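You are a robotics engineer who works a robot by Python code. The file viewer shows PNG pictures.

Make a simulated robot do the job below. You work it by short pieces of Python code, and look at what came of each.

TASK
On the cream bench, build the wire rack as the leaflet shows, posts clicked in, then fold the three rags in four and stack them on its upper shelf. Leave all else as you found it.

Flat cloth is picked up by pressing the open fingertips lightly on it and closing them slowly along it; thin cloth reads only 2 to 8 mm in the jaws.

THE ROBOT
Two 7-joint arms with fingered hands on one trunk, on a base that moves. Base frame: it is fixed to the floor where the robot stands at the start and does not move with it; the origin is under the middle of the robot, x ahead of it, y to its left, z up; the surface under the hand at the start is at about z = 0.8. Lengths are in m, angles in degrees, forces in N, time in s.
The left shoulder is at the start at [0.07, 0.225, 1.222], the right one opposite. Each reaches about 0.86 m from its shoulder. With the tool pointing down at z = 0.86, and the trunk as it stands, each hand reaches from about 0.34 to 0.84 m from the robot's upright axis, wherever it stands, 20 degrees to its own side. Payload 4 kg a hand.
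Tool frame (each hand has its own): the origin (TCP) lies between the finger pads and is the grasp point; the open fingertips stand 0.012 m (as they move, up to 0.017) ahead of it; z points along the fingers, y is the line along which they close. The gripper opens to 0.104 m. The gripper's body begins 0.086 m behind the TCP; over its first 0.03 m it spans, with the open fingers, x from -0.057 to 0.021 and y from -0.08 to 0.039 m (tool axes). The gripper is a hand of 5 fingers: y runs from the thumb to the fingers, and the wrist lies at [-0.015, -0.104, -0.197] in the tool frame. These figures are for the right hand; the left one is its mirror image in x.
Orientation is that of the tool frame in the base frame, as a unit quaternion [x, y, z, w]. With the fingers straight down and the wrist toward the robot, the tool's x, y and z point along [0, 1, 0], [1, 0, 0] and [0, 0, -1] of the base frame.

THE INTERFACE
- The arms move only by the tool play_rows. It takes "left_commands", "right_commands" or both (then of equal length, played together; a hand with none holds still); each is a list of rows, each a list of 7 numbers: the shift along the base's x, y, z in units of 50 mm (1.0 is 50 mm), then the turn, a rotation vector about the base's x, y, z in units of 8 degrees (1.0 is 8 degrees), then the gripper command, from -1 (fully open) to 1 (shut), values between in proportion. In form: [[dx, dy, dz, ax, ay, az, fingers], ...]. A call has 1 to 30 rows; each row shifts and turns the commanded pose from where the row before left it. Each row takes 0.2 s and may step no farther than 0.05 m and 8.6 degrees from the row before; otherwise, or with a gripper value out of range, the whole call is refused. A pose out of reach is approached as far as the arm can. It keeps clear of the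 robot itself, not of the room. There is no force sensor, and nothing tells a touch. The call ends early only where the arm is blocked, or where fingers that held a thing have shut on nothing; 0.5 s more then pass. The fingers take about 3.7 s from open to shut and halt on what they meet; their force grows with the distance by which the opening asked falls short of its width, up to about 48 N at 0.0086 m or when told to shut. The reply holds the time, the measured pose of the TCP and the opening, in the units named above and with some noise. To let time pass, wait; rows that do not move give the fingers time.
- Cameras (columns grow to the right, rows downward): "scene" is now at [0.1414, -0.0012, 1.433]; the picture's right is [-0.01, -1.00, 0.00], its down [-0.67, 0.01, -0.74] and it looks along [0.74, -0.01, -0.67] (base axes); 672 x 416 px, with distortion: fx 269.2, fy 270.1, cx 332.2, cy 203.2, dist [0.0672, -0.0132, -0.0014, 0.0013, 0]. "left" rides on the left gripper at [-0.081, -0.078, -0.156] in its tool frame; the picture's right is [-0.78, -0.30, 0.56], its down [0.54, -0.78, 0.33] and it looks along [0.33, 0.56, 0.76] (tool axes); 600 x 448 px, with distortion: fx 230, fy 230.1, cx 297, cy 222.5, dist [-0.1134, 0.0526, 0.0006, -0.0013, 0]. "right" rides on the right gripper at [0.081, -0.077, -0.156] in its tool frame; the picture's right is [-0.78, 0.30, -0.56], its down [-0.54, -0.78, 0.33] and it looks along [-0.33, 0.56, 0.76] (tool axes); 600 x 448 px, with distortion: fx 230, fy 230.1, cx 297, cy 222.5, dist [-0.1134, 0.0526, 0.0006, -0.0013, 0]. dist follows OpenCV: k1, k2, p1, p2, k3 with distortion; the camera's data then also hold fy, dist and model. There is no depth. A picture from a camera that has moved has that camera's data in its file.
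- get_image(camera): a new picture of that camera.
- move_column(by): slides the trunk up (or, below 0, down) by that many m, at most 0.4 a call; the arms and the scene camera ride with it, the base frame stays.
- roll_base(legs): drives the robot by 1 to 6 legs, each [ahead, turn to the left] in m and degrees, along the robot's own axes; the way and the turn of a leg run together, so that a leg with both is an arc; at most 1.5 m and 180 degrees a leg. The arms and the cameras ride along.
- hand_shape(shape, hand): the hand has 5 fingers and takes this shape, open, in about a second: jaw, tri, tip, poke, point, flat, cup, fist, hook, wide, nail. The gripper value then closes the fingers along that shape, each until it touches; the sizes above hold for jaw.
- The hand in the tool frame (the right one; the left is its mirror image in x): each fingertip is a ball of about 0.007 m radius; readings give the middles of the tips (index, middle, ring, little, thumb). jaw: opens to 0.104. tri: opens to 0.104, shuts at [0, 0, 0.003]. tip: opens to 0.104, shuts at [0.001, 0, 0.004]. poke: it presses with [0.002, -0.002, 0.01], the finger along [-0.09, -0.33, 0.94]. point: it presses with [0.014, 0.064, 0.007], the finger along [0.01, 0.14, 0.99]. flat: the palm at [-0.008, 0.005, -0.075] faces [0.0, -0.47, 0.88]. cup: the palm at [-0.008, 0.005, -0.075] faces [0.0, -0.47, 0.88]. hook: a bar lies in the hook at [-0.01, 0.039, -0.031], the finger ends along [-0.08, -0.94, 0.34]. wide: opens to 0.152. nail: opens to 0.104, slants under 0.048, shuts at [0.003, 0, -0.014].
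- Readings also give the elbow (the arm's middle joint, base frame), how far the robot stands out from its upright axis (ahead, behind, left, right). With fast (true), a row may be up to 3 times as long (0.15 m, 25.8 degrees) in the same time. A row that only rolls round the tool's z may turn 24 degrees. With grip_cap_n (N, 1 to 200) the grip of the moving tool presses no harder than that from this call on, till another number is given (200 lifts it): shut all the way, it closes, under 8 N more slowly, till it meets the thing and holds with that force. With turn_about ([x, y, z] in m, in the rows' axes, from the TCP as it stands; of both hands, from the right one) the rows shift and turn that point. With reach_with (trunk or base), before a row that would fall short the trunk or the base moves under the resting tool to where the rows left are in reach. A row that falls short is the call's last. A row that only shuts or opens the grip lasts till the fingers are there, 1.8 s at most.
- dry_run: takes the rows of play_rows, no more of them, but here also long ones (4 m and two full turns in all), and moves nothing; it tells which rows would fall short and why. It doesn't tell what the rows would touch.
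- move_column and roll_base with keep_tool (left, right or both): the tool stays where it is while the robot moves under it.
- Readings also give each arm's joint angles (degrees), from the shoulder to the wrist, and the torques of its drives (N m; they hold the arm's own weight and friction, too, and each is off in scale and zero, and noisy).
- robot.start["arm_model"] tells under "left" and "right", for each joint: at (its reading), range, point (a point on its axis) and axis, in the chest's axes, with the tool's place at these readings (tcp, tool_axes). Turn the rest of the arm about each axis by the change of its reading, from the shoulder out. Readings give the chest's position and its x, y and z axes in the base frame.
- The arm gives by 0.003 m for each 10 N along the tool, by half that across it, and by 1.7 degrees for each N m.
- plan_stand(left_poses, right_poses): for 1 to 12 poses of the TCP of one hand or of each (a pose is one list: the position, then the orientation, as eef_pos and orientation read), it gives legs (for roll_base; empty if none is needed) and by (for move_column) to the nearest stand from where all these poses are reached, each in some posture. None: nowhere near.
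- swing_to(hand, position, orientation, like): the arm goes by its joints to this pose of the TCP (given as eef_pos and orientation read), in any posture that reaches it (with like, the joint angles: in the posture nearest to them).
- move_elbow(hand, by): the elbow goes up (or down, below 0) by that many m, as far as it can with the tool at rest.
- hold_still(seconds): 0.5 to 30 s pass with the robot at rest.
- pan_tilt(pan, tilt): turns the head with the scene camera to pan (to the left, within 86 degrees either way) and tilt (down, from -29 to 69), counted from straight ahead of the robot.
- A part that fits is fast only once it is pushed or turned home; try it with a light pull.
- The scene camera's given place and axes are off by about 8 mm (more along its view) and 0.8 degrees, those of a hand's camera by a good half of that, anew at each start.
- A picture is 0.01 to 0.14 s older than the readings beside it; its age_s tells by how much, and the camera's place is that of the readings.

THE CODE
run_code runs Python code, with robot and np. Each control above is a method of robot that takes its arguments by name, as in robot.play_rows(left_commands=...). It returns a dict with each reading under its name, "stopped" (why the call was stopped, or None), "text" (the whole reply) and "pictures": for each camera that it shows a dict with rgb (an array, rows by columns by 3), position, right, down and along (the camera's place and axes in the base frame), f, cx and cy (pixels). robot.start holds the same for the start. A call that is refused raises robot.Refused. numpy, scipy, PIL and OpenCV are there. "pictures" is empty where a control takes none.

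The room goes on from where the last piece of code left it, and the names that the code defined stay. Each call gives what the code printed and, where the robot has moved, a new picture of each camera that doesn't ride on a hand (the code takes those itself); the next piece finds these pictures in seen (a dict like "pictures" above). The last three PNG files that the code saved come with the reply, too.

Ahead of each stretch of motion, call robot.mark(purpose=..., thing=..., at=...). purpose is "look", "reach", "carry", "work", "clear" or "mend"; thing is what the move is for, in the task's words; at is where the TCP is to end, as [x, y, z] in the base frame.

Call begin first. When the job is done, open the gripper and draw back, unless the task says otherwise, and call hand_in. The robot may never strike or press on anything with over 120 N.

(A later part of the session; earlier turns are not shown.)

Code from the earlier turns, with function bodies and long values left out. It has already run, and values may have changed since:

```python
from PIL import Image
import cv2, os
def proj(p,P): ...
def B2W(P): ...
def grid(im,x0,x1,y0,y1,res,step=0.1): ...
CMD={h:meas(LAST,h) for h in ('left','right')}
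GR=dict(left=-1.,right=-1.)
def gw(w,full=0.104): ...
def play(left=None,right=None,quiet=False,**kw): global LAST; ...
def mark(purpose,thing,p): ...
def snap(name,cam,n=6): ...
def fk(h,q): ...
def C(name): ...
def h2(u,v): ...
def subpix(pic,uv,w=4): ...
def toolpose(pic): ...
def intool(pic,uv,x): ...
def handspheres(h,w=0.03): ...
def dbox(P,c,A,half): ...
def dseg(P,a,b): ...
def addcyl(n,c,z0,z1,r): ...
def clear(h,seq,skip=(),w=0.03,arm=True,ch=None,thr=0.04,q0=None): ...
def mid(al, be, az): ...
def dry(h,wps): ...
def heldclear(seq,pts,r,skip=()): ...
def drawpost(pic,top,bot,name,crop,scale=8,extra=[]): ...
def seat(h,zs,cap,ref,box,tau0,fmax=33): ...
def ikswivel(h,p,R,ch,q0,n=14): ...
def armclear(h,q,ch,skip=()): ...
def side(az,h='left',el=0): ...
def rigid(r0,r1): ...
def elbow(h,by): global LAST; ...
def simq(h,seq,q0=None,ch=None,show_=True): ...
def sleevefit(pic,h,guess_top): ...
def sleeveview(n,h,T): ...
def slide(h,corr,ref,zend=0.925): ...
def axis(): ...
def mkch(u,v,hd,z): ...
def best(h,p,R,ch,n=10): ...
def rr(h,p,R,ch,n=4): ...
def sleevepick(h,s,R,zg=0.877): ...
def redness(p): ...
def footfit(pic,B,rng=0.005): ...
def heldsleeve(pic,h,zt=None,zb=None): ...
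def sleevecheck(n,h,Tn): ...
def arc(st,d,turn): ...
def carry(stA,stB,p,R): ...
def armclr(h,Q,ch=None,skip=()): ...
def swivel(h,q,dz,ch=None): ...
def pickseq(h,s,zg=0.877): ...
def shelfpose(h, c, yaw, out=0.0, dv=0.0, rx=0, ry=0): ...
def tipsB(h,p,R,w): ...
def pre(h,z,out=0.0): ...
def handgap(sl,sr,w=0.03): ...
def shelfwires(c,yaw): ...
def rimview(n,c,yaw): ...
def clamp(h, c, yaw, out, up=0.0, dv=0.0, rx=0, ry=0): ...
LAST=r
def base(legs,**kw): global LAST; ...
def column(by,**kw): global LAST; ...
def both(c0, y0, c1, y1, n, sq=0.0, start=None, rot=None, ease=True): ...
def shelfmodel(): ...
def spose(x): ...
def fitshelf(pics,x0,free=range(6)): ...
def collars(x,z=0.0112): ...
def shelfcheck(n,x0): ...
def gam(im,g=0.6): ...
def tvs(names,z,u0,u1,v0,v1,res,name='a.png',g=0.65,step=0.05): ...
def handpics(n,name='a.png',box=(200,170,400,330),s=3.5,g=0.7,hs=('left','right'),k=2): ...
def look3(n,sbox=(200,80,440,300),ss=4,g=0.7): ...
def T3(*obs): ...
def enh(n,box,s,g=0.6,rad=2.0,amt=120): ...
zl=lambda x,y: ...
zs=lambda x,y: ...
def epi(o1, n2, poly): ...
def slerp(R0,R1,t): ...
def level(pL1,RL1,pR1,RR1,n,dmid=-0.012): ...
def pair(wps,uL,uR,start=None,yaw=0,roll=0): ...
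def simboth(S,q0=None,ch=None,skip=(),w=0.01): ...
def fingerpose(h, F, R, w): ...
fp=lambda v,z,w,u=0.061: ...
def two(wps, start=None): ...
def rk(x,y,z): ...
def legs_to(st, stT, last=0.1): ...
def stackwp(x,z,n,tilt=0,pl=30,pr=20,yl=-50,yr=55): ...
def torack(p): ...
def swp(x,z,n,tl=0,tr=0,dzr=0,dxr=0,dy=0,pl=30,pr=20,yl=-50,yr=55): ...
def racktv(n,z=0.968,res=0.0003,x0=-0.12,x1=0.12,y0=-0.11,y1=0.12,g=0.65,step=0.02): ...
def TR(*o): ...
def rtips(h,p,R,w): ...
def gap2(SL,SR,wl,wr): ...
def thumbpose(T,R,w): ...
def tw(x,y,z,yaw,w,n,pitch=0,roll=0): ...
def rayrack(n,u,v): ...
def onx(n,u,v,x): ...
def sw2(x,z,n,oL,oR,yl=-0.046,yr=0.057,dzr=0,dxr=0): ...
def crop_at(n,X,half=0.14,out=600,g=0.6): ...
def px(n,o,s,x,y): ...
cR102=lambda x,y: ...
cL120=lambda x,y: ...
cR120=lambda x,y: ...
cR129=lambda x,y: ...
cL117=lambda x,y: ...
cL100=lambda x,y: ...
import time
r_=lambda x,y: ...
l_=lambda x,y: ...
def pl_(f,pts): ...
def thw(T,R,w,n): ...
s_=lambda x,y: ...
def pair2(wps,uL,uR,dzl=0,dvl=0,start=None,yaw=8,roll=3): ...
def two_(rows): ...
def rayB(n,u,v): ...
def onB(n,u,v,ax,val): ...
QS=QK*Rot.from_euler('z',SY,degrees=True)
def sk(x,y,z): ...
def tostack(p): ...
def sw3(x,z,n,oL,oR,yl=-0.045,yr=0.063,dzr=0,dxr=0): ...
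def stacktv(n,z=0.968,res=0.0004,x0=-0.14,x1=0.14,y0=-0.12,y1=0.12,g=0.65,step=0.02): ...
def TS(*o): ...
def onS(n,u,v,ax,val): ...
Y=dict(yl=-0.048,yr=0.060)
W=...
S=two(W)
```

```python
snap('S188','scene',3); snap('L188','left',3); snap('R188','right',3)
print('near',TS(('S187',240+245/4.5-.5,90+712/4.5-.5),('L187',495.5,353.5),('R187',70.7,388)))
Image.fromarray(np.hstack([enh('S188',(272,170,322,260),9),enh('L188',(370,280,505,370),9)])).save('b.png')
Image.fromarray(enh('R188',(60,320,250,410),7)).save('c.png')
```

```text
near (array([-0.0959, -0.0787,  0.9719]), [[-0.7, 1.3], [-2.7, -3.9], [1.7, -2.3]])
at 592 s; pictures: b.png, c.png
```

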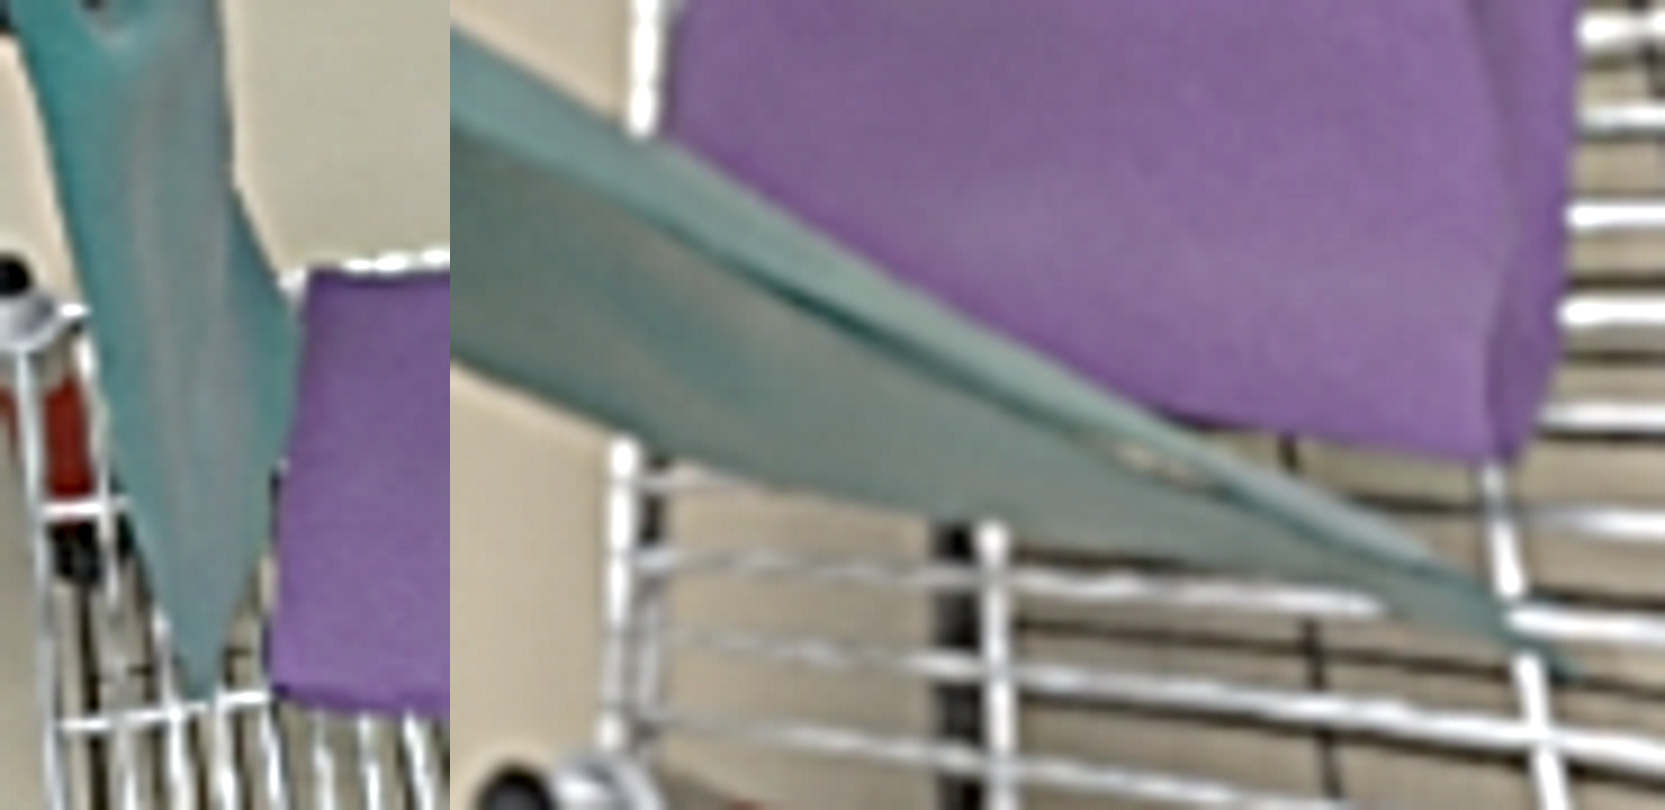

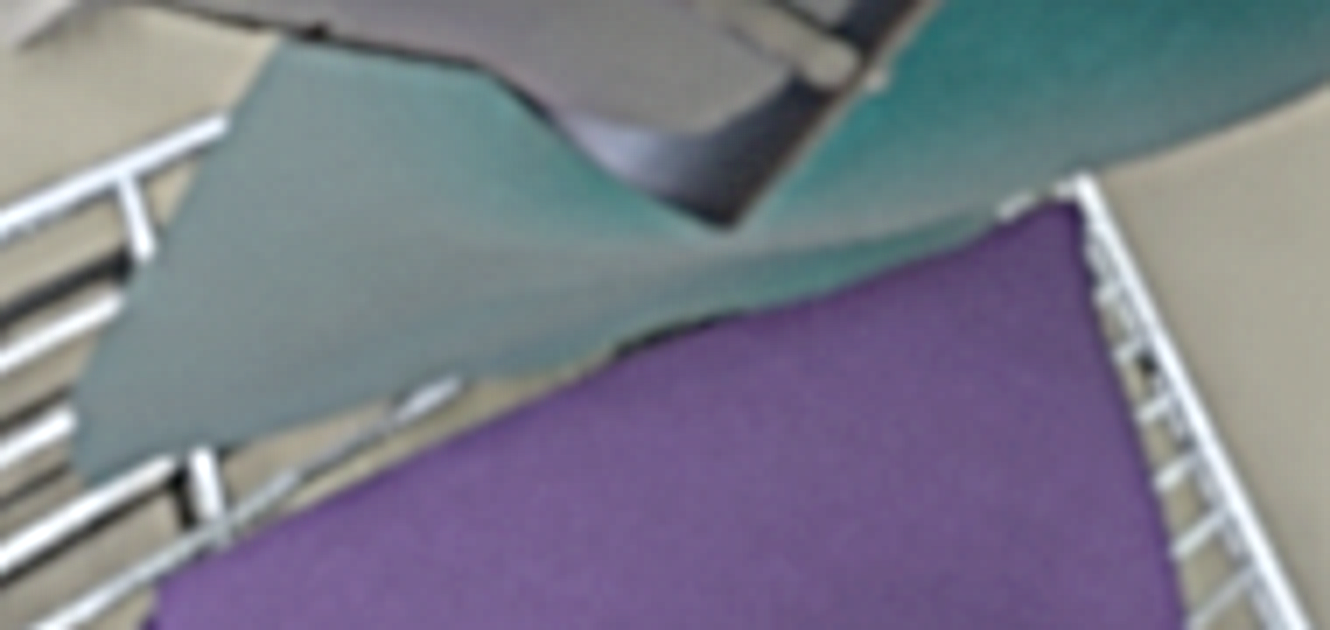

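```python
import inspect
look3(189)
for h in ('left','right'): print(h,tostack(CMD[h][0]).round(4),GR[h], np.round(LAST[h+'_joint_angles'] if h+'_joint_angles' in LAST else 0,1))
print([k for k in LAST.keys()])
```

```text
left [-0.103 -0.048  1.252] 1.0 0
right [-0.103  0.06   1.247] 1.0 0
['stopped', 'text', 'time', 'left_eef_pos', 'left_orientation', 'left_gripper_width', 'left_shape', 'left_fingertips', 'left_joint angles', 'left_joint torques', 'left_elbow', 'right_eef_pos', 'right_orientation', 'right_gripper_width', 'right_shape', 'right_fingertips', 'right_joint angles', 'right_joint torques', 'right_elbow', "left joints allow a turn about the tool's z of", "right joints allow a turn about the tool's z of", 'trunk travel left (down, up)', 'robot x, y, heading', 'stands out', 'chest position', 'chest axes', 'head pan, tilt', 'pictures']
at 592 s; pictures: s.png, l.png, r.png
```

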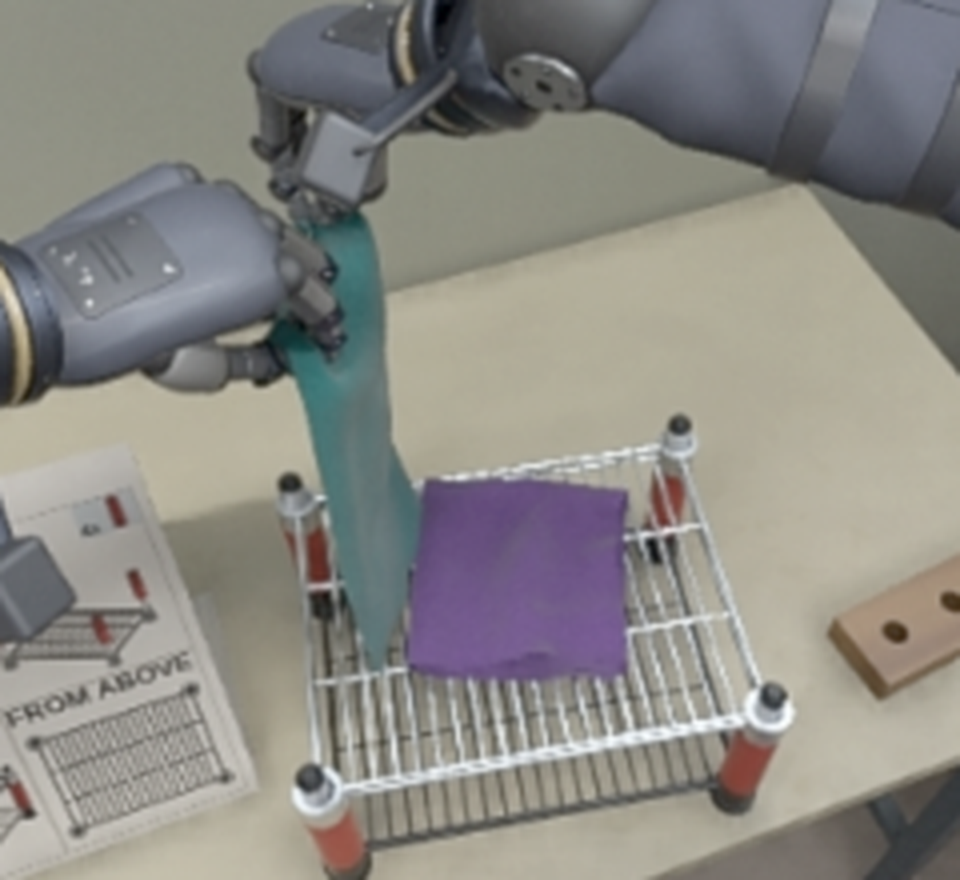

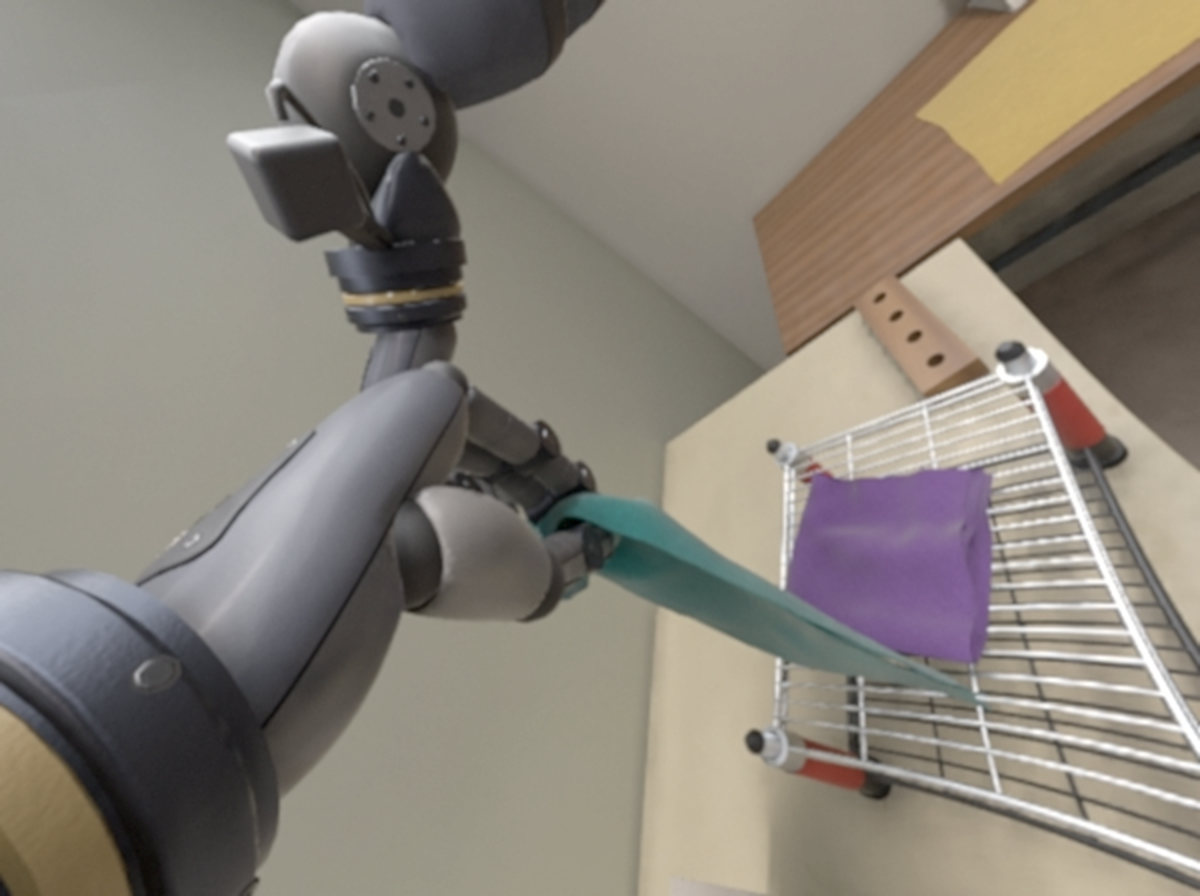

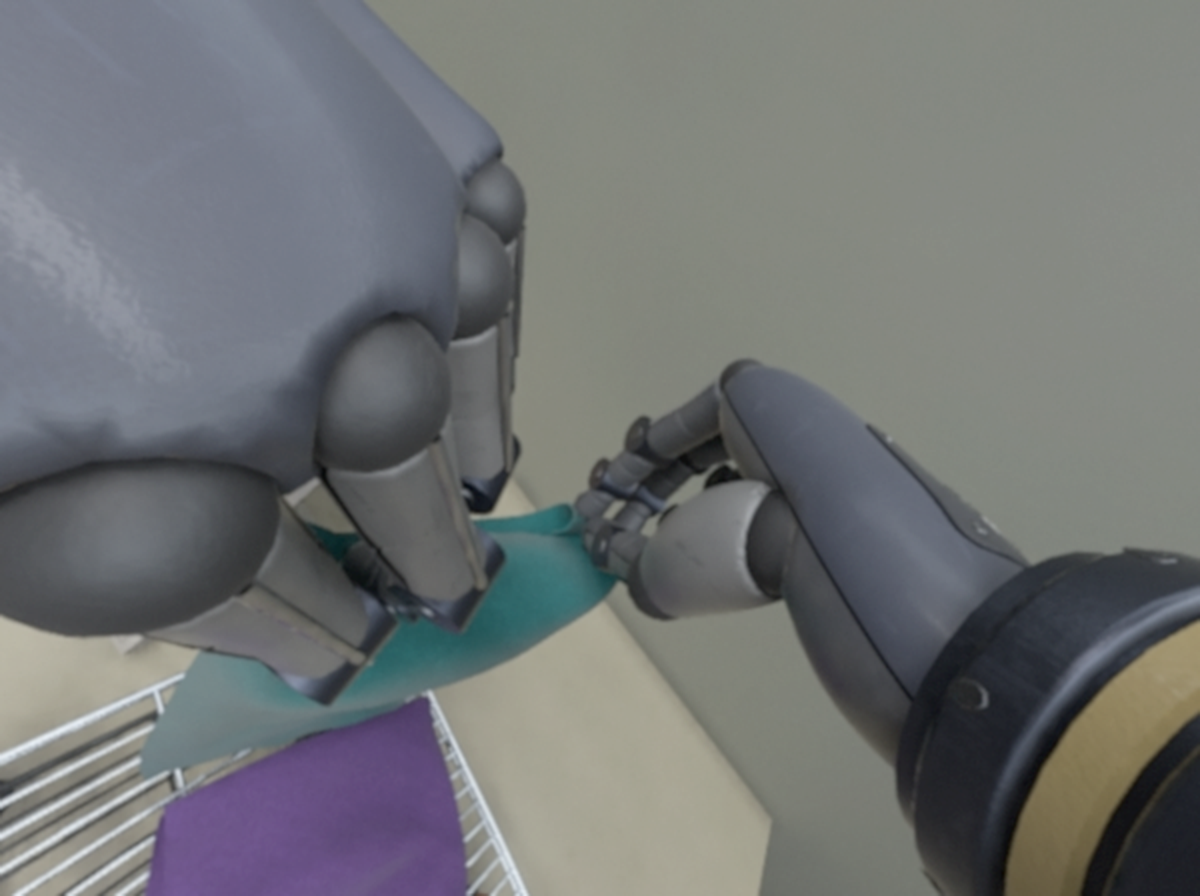

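```python
a=crop_at('S189',sk(-0.08,0.0,0.975),0.12,660); b=crop_at('L189',sk(-0.08,0.0,0.975),0.12,660); c=crop_at('R189',sk(-0.08,0.0,0.975),0.12,660)
Image.fromarray(np.hstack([a,b,c])).save('a.png')
```

```text
at 592 s; pictures: a.png
```

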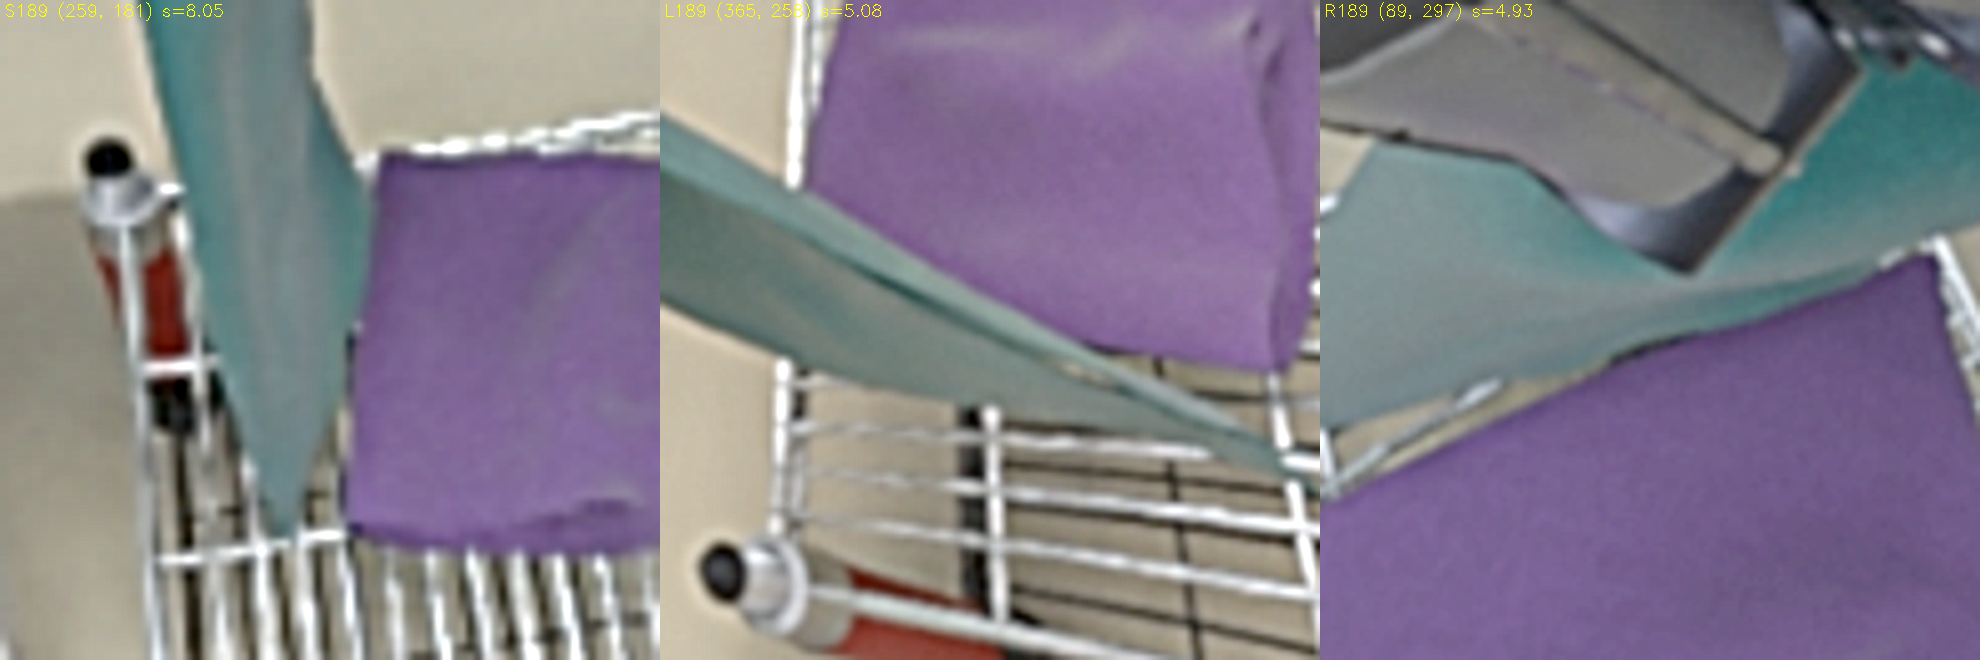

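```python
S=two([sw3(-0.06,1.249,3,(-59,23,16),(51,15,0),yl=-0.048,yr=0.060,dzr=-0.004),
       sw3(-0.015,1.230,4,(-60,22,16),(52,15,0),yl=-0.048,yr=0.060,dzr=-0.003)])
simboth(S); print(min(gap2(S['left'],S['right'],0.003,0.003)))
mark('carry','teal rag',sk(0.083,0.006,1.105))
play(**S)
look3(190)
a=crop_at('S190',sk(-0.06,0.0,0.985),0.13,660); b=crop_at('L190',sk(-0.06,0.0,0.985),0.13,660); c=crop_at('R190',sk(-0.06,0.0,0.985),0.13,660)
Image.fromarray(np.hstack([a,b,c])).save('a.png')
```

```text
q end [ 36.  34. -44. 131.  35. -64.   6.] max step 4.0 min margin 10.0 joint 4 err 0.0 elbow [0.54 0.07 1.22]
arm clearance {}
clearance (m,row,sphere of 84): {} q end 
q end [ 76.  31. -79.  97.  64. -44.  18.] max step 2.0 min margin 42.0 joint 2 err 0.0 elbow [ 1.3  -0.11  1.37]
arm clearance {}
clearance (m,row,sphere of 84): {} q end 
gap 0.023 7 7
(0.023, 9, 79)
t 593.8 stopped None
  left p [0.9725 0.151  1.2305] err mm [0.1 0.1 0.5] ypr [-80.8  21.9  16.4] w 0.0 q [36.0, 34.7, -44.2, 130.8, 35.6, -64.2, 6.0]
  right p [1.0108 0.2511 1.2273] err mm [ 0.7 -1.   0.3] ypr [31.1 15.3  0. ] w 0.003 q [75.7, 30.6, -79.6, 97.6, 62.8, -44.0, 19.5]
at 594 s; pictures: scene, l.png, r.png, a.png
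```

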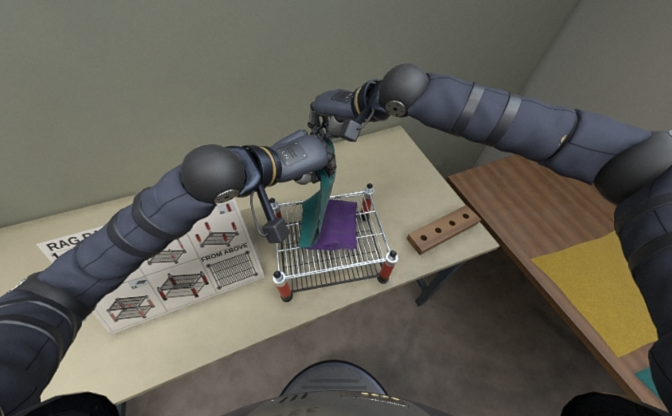

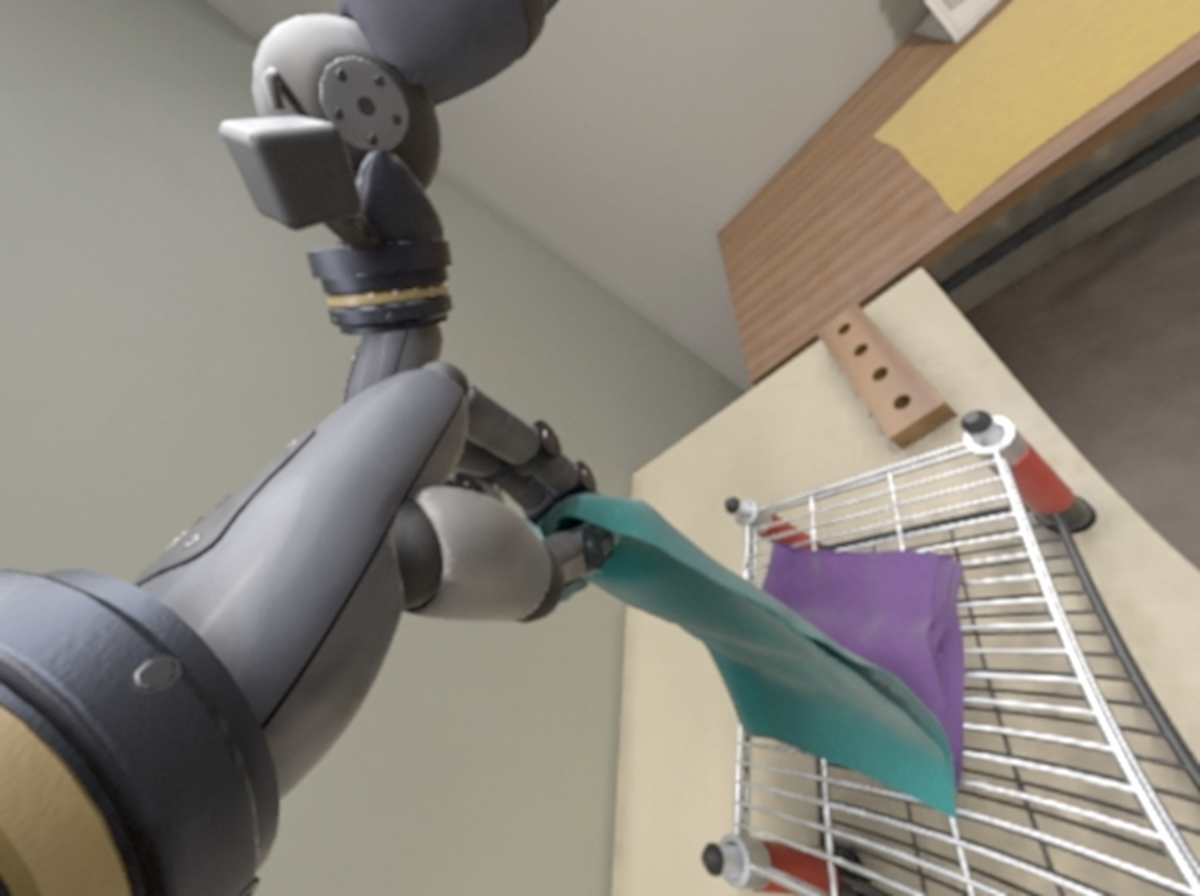

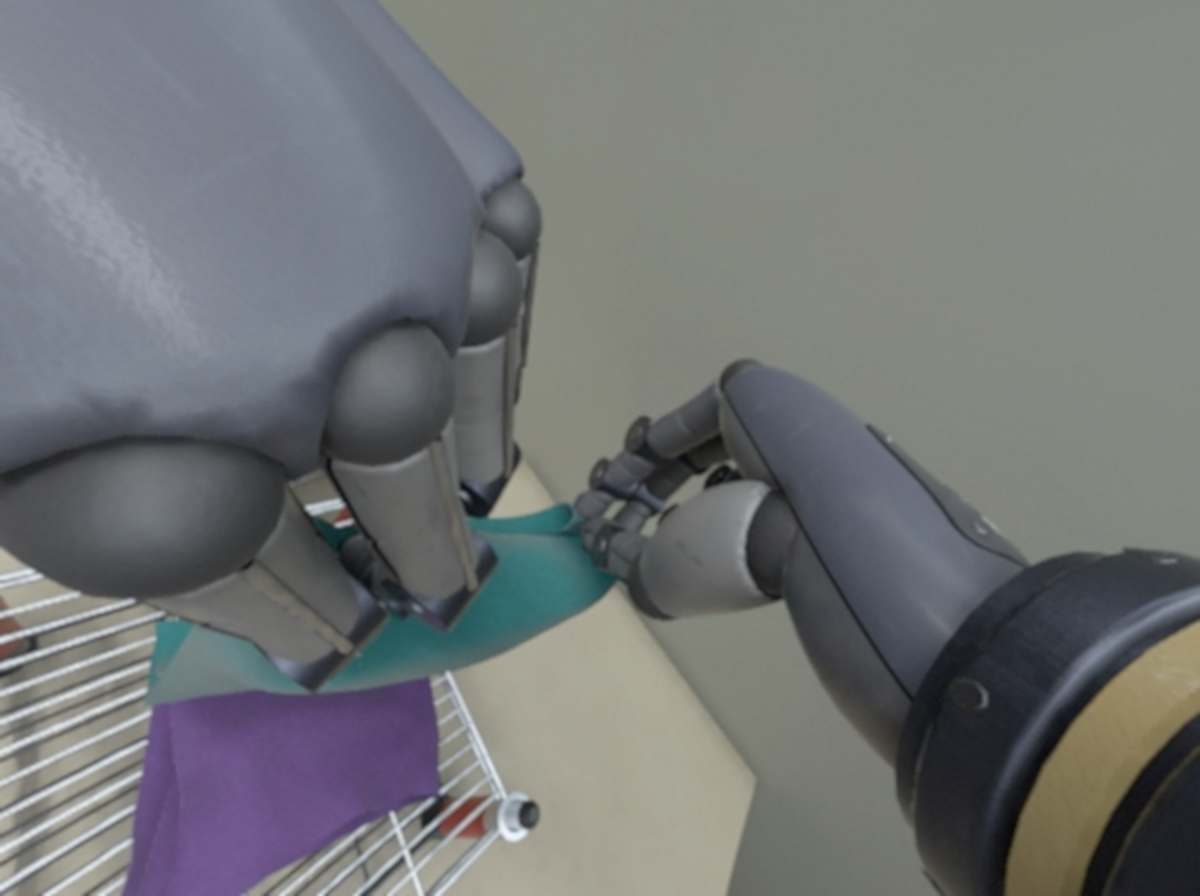

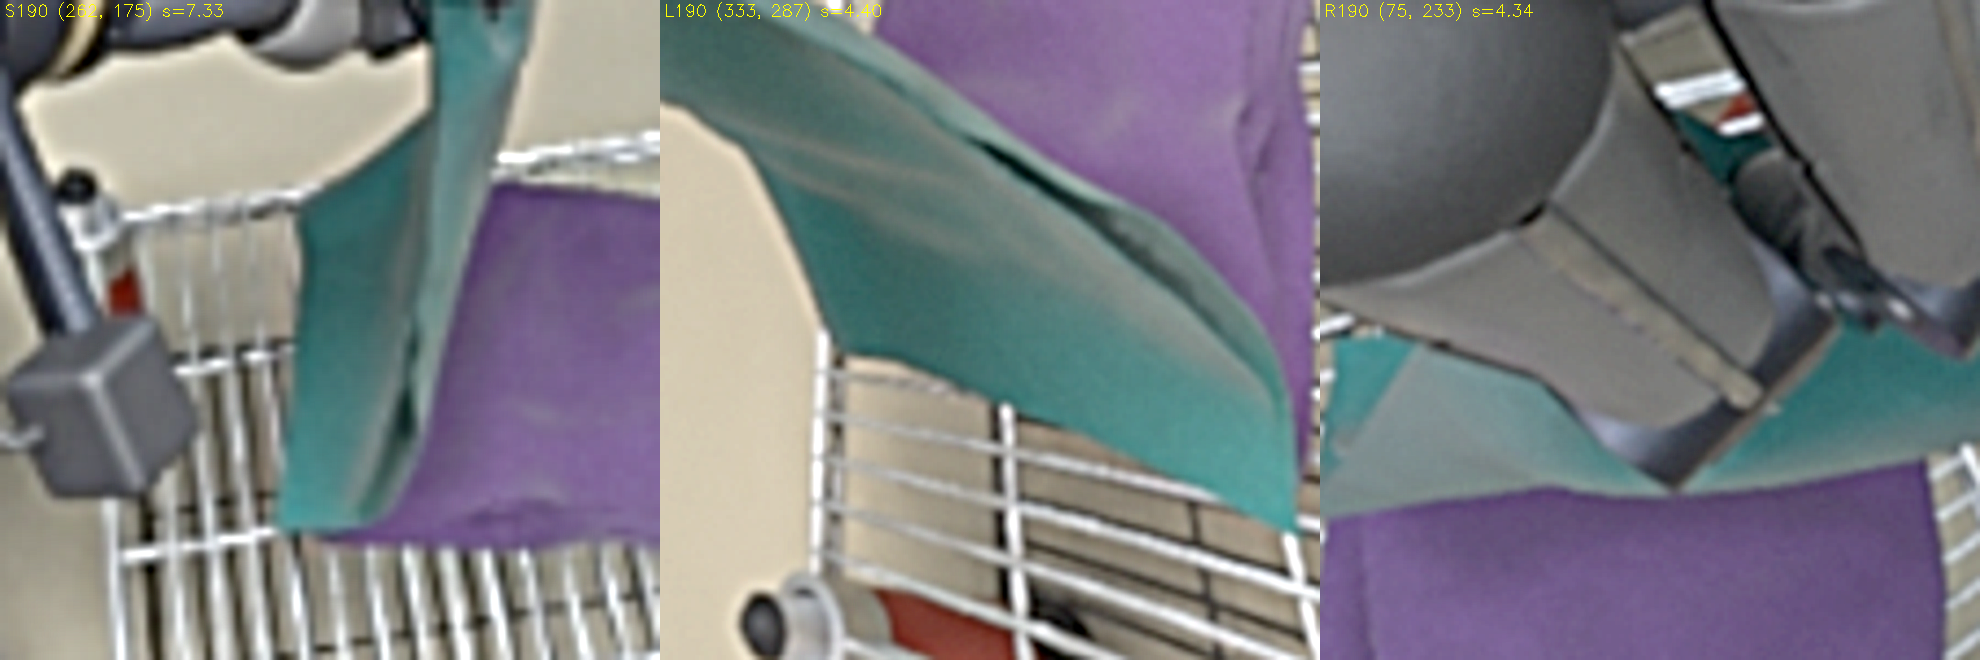

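```python
Image.fromarray(np.hstack([stacktv('S190',0.972),stacktv('L190',0.972)])).save('a.png')
print(TS(('S190',262+280/7.33,175+528/7.33),('L190',333+(1296-660)/4.40,287+530/4.40)))
print(TS(('S190',262+300/7.33,175+210/7.33),('L190',333+(840-660)/4.40,287+348/4.40)))
```

```text
(array([-0.0802, -0.0699,  0.9621]), [[-0.6, 0.4], [-1.3, -2.3]])
(array([-0.0828,  0.0905,  0.942 ]), [[-0.4, -0.3], [0.6, -0.6]])
at 594 s; pictures: a.png
```

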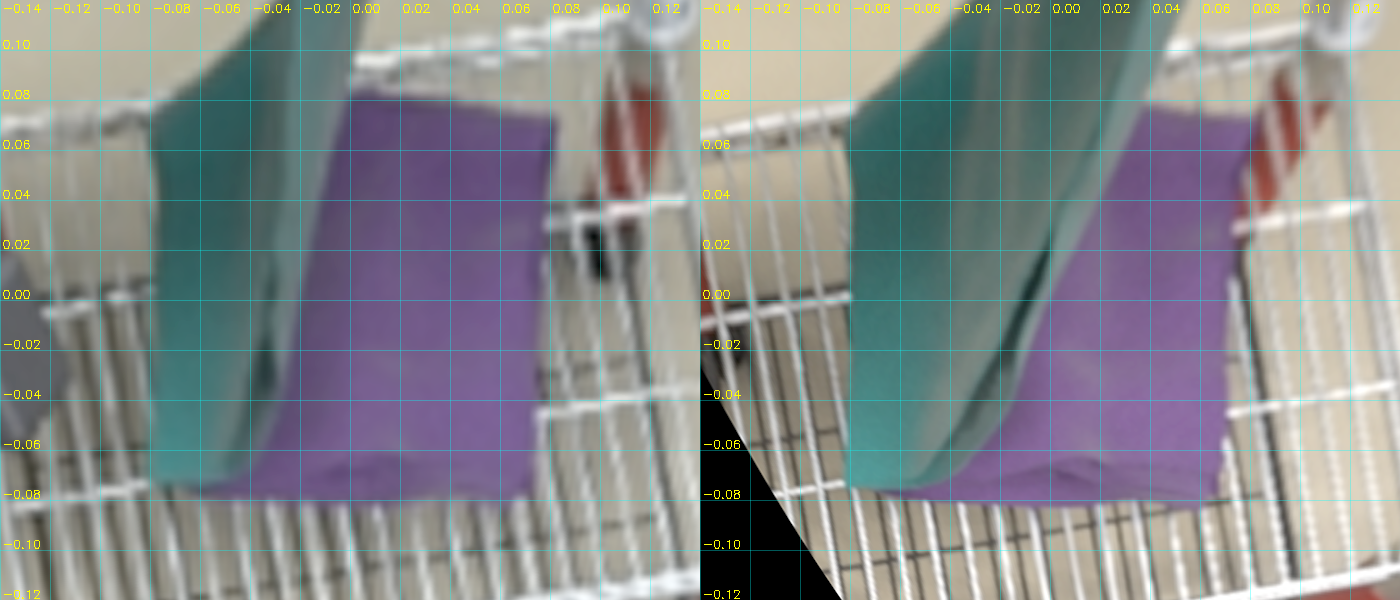

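```python
S=two([sw3(0.032,1.170,5,(-64,18,16),(54,14,0),yl=-0.048,yr=0.060,dzr=-0.001),
       sw3(0.083,1.105,5,(-68,14,16),(55,12,0),yl=-0.048,yr=0.060,dzr=0.001)])
simboth(S); print(min(gap2(S['left'],S['right'],0.003,0.003)))
play(**S)
look3(191)
a=crop_at('S191',sk(0.0,0.0,1.0),0.16,660); b=crop_at('L191',sk(0.0,0.0,1.0),0.16,660); c=crop_at('R191',sk(0.0,0.0,1.0),0.16,660)
Image.fromarray(np.hstack([a,b,c])).save('a.png')
```

```text
q end [ 34.  20. -59. 110.  27. -57.  -2.] max step 3.0 min margin 15.0 joint 4 err 0.0 elbow [0.62 0.05 1.18]
arm clearance {}
clearance (m,row,sphere of 84): {} q end 
q end [ 66.  40. -84.  91.  77. -32.  -7.] max step 3.0 min margin 47.0 joint 4 err 0.0 elbow [ 1.33 -0.16  1.33]
arm clearance {}
clearance (m,row,sphere of 84): {} q end 
gap 0.023 10 10
(0.024, 55, 75)
t 596.9 stopped None
  left p [1.0644 0.118  1.1054] err mm [0.1 1.3 0.4] ypr [-88.9  14.5  16.3] w 0.0 q [34.1, 20.1, -58.9, 110.4, 26.8, -56.4, -2.5]
  right p [1.1021 0.2167 1.1059] err mm [ 0.1 -1.2 -0.1] ypr [34.2 12.3  0.2] w 0.003 q [66.1, 40.7, -84.4, 91.5, 77.2, -31.4, -7.0]
at 597 s; pictures: scene, l.png, r.png, a.png
```

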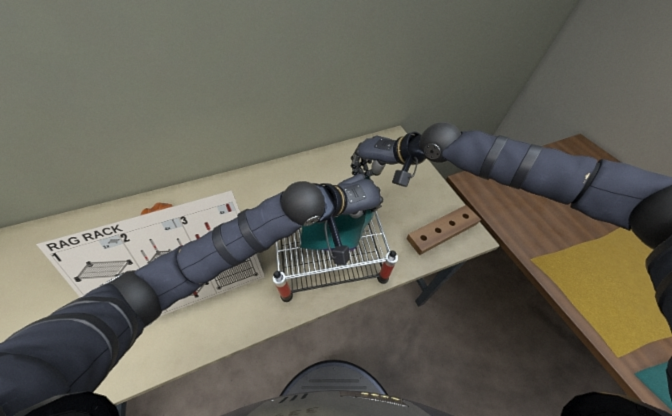

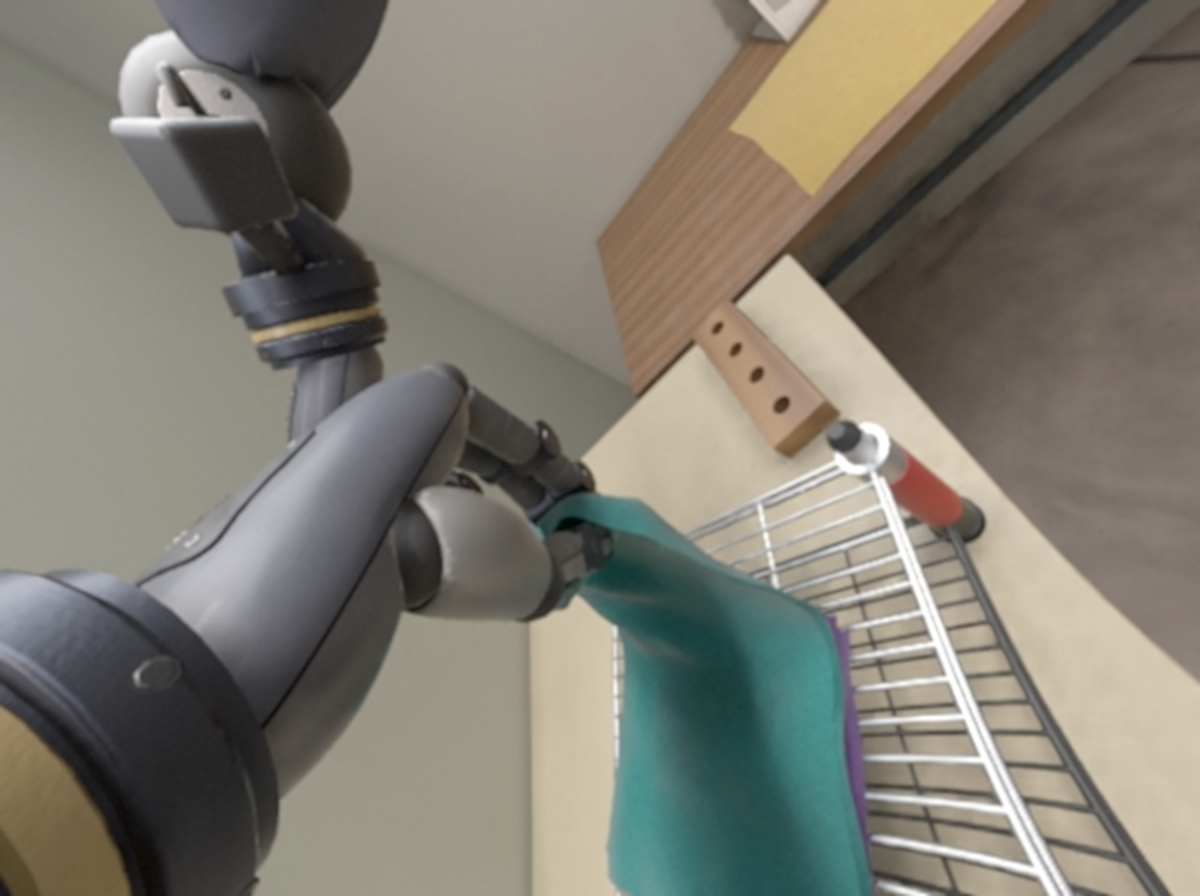

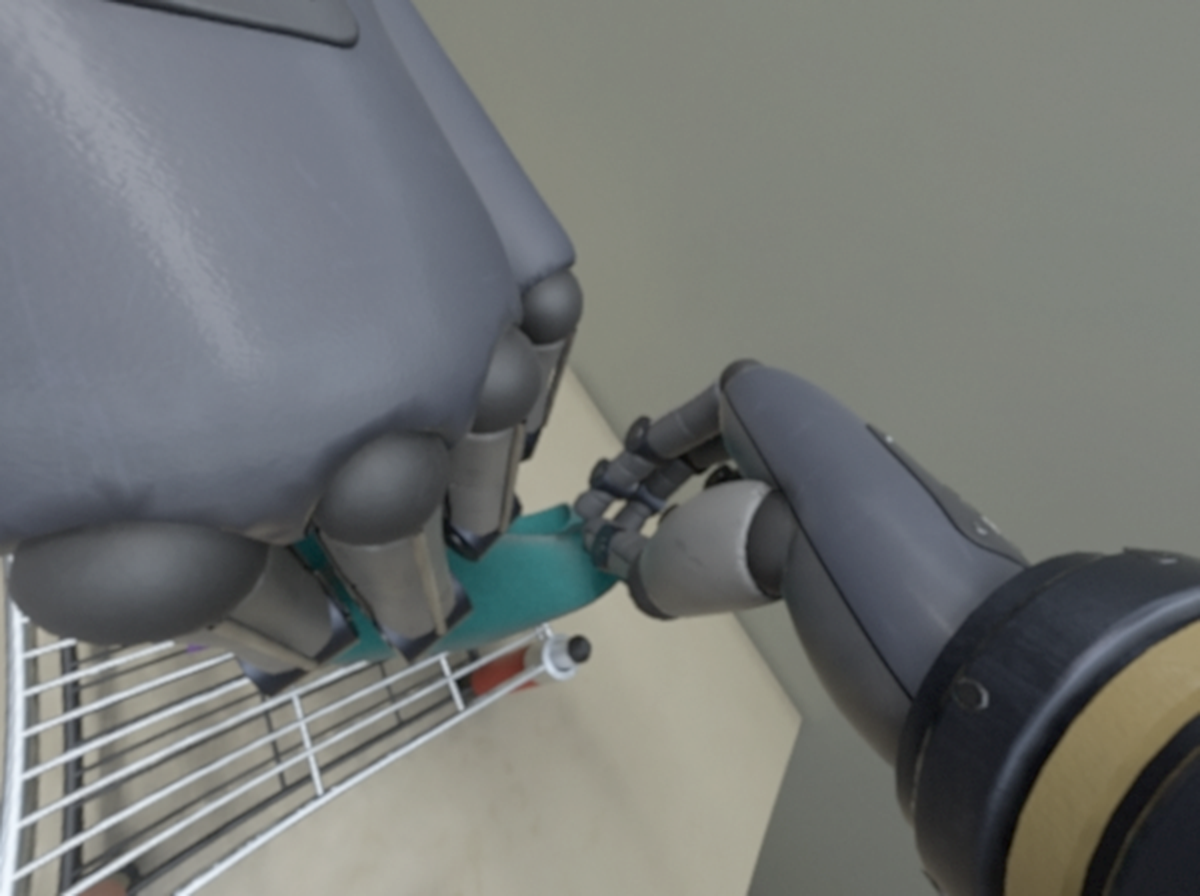

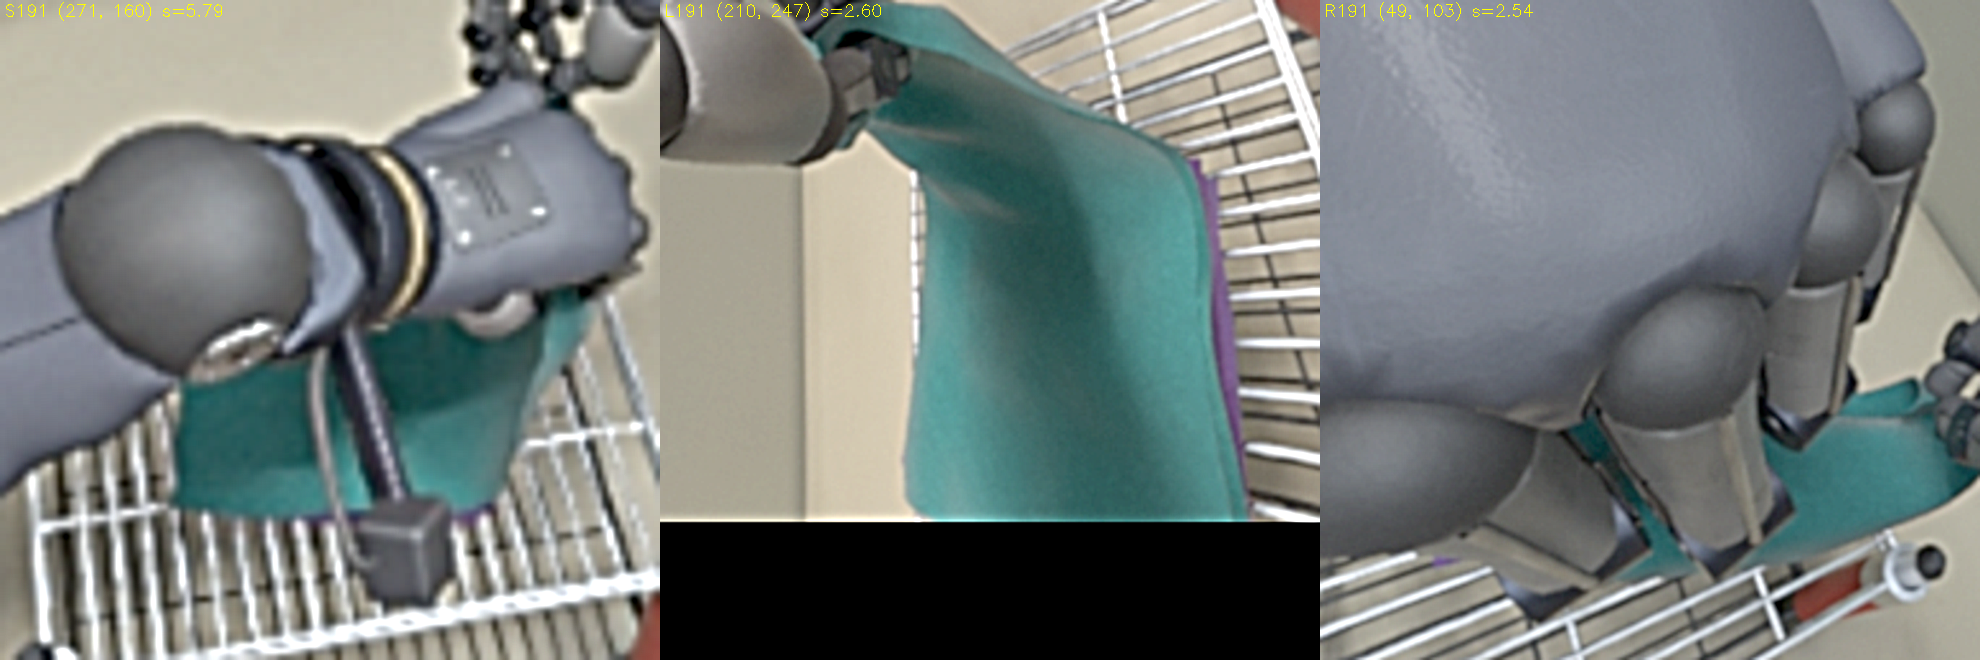

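```python
Image.fromarray(np.hstack([stacktv('S191',0.975),stacktv('L191',0.975)])).save('a.png')
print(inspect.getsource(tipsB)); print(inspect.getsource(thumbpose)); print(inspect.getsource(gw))
for h in ('left','right'): print(h, np.array([tostack(t) for t in tipsB(LAST,h)]).round(3) if True else '')
```

```text
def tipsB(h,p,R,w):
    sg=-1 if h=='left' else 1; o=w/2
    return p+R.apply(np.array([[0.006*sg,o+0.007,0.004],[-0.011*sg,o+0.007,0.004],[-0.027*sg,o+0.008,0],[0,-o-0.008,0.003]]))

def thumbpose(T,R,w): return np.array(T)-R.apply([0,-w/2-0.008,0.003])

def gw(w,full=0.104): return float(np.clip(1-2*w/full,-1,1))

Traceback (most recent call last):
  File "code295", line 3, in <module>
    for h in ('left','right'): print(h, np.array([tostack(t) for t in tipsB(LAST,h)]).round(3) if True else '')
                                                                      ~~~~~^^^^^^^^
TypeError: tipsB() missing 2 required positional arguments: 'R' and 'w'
at 597 s; pictures: a.png
```

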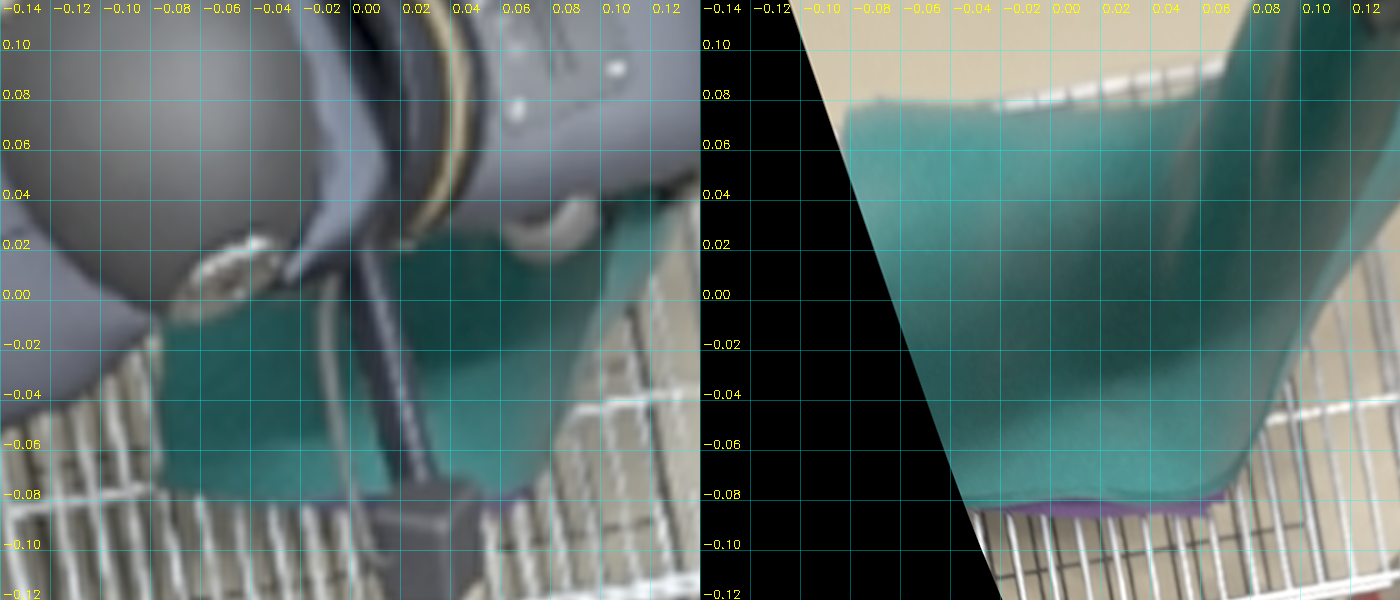

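```python
S=two([sw3(0.02,1.052,5,(-73,16,16),(52,3,-2),yl=-0.048,yr=0.060,dzr=0.001,dxr=-0.004),
       sw3(-0.025,1.010,4,(-77,19,16),(50,-6,-4),yl=-0.048,yr=0.060,dzr=0.000,dxr=-0.009)])
simboth(S); print(min(gap2(S['left'],S['right'],0.003,0.003)))
S2=two([sw3(-0.044,0.994,2,(-78,20,16),(50,-8,-4),yl=-0.048,yr=0.060,dzr=0.000,dxr=-0.011),sw3(-0.088,0.994,3,(-78,20,16),(50,-8,-4),yl=-0.048,yr=0.060,dzr=0.000,dxr=-0.011)],start={h:S[h][-1] for h in S})
SS={h:S[h]+S2[h] for h in S}
Q=simboth(SS,w=0.02); print(gap2(SS['left'],SS['right'],0.02,0.02)); print(Q['left'][:,5].round(0),Q['right'][:,5].round(0))
for h in S: print(h,np.array([tostack(t) for t in tipsB(h,S2[h][1][0],S2[h][1][1],0.003)]).round(3))
```

```text
q end [ 34.  41. -69. 102.  58. -22. -31.] max step 7.0 min margin 34.0 joint 4 err 0.0 elbow [0.51 0.06 1.23]
arm clearance {}
clearance (m,row,sphere of 84): {'rack': (0.0374, 8, 68)} q end 
q end [ 65.  11. -91.  68.  58. -46.  13.] max step 5.0 min margin 34.0 joint 2 err 0.0 elbow [ 1.21 -0.06  1.3 ]
arm clearance {}
clearance (m,row,sphere of 84): {'rack': (0.0394, 8, 0)} q end 
gap 0.019 9 9
(0.02, 54, 74)
q end [ 35.  50. -73.  99.  93. -16. -64.] max step 8.0 min margin 34.0 joint 4 err 0.0 elbow [0.47 0.05 1.26]
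arm clearance {}
clearance (m,row,sphere of 84): {'rack': (0.0195, 13, 68)} q end 
q end [ 64.  -3. -91.  52.  59. -46.  11.] max step 5.0 min margin 20.0 joint 2 err 0.0 elbow [ 1.14 -0.03  1.29]
arm clearance {}
clearance (m,row,sphere of 84): {'rack': (0.0223, 13, 0), 'postFL': (0.0274, 13, 3)} q end 
gap 0.017 14 14
[(0.02, 55, 75), (0.019, 54, 74), (0.018, 54, 74), (0.018, 54, 74), (0.017, 54, 74), (0.017, 54, 74), (0.017, 54, 74), (0.018, 54, 74), (0.019, 54, 74), (0.02, 54, 74), (0.021, 54, 74), (0.021, 54, 74), (0.021, 54, 74), (0.021, 54, 74)]
[-56. -54. -51. -47. -43. -40. -35. -31. -27. -22. -19. -16. -14. -15.
 -16.] [-31. -33. -35. -36. -38. -40. -41. -43. -45. -46. -46. -47. -47. -47.
 -46.]
left [[-0.033 -0.051  0.992]
 [-0.038 -0.035  0.996]
 [-0.043 -0.021  1.004]
 [-0.052 -0.049  0.988]]
right [[-0.065  0.061  0.988]
 [-0.054  0.074  0.99 ]
 [-0.045  0.087  0.995]
 [-0.047  0.054  0.992]]
at 597 s; pictures: none, as the robot has not moved
```

```python
mark('work','teal rag',sk(-0.044,-0.048,0.995))
play(**S)
look3(192)
a=crop_at('S192',sk(0.0,0.0,1.0),0.16,660); b=crop_at('L192',sk(0.0,0.0,1.0),0.16,660); c=crop_at('R192',sk(0.0,0.0,1.0),0.16,660)
Image.fromarray(np.hstack([a,b,c])).save('a.png')
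```

```text
t 599.1 stopped None
  left p [0.962  0.1554 1.0105] err mm [-1.1  1.1  0.5] ypr [-98.   19.5  16.3] w 0.0 q [34.4, 41.6, -69.4, 101.7, 59.5, -21.7, -32.3]
  right p [0.992  0.2584 1.011 ] err mm [-0.3 -0.3  1. ] ypr [29.2 -6.2 -4. ] w 0.003 q [65.2, 11.1, -91.1, 68.5, 57.5, -46.5, 14.3]
at 599 s; pictures: scene, l.png, r.png, a.png
```

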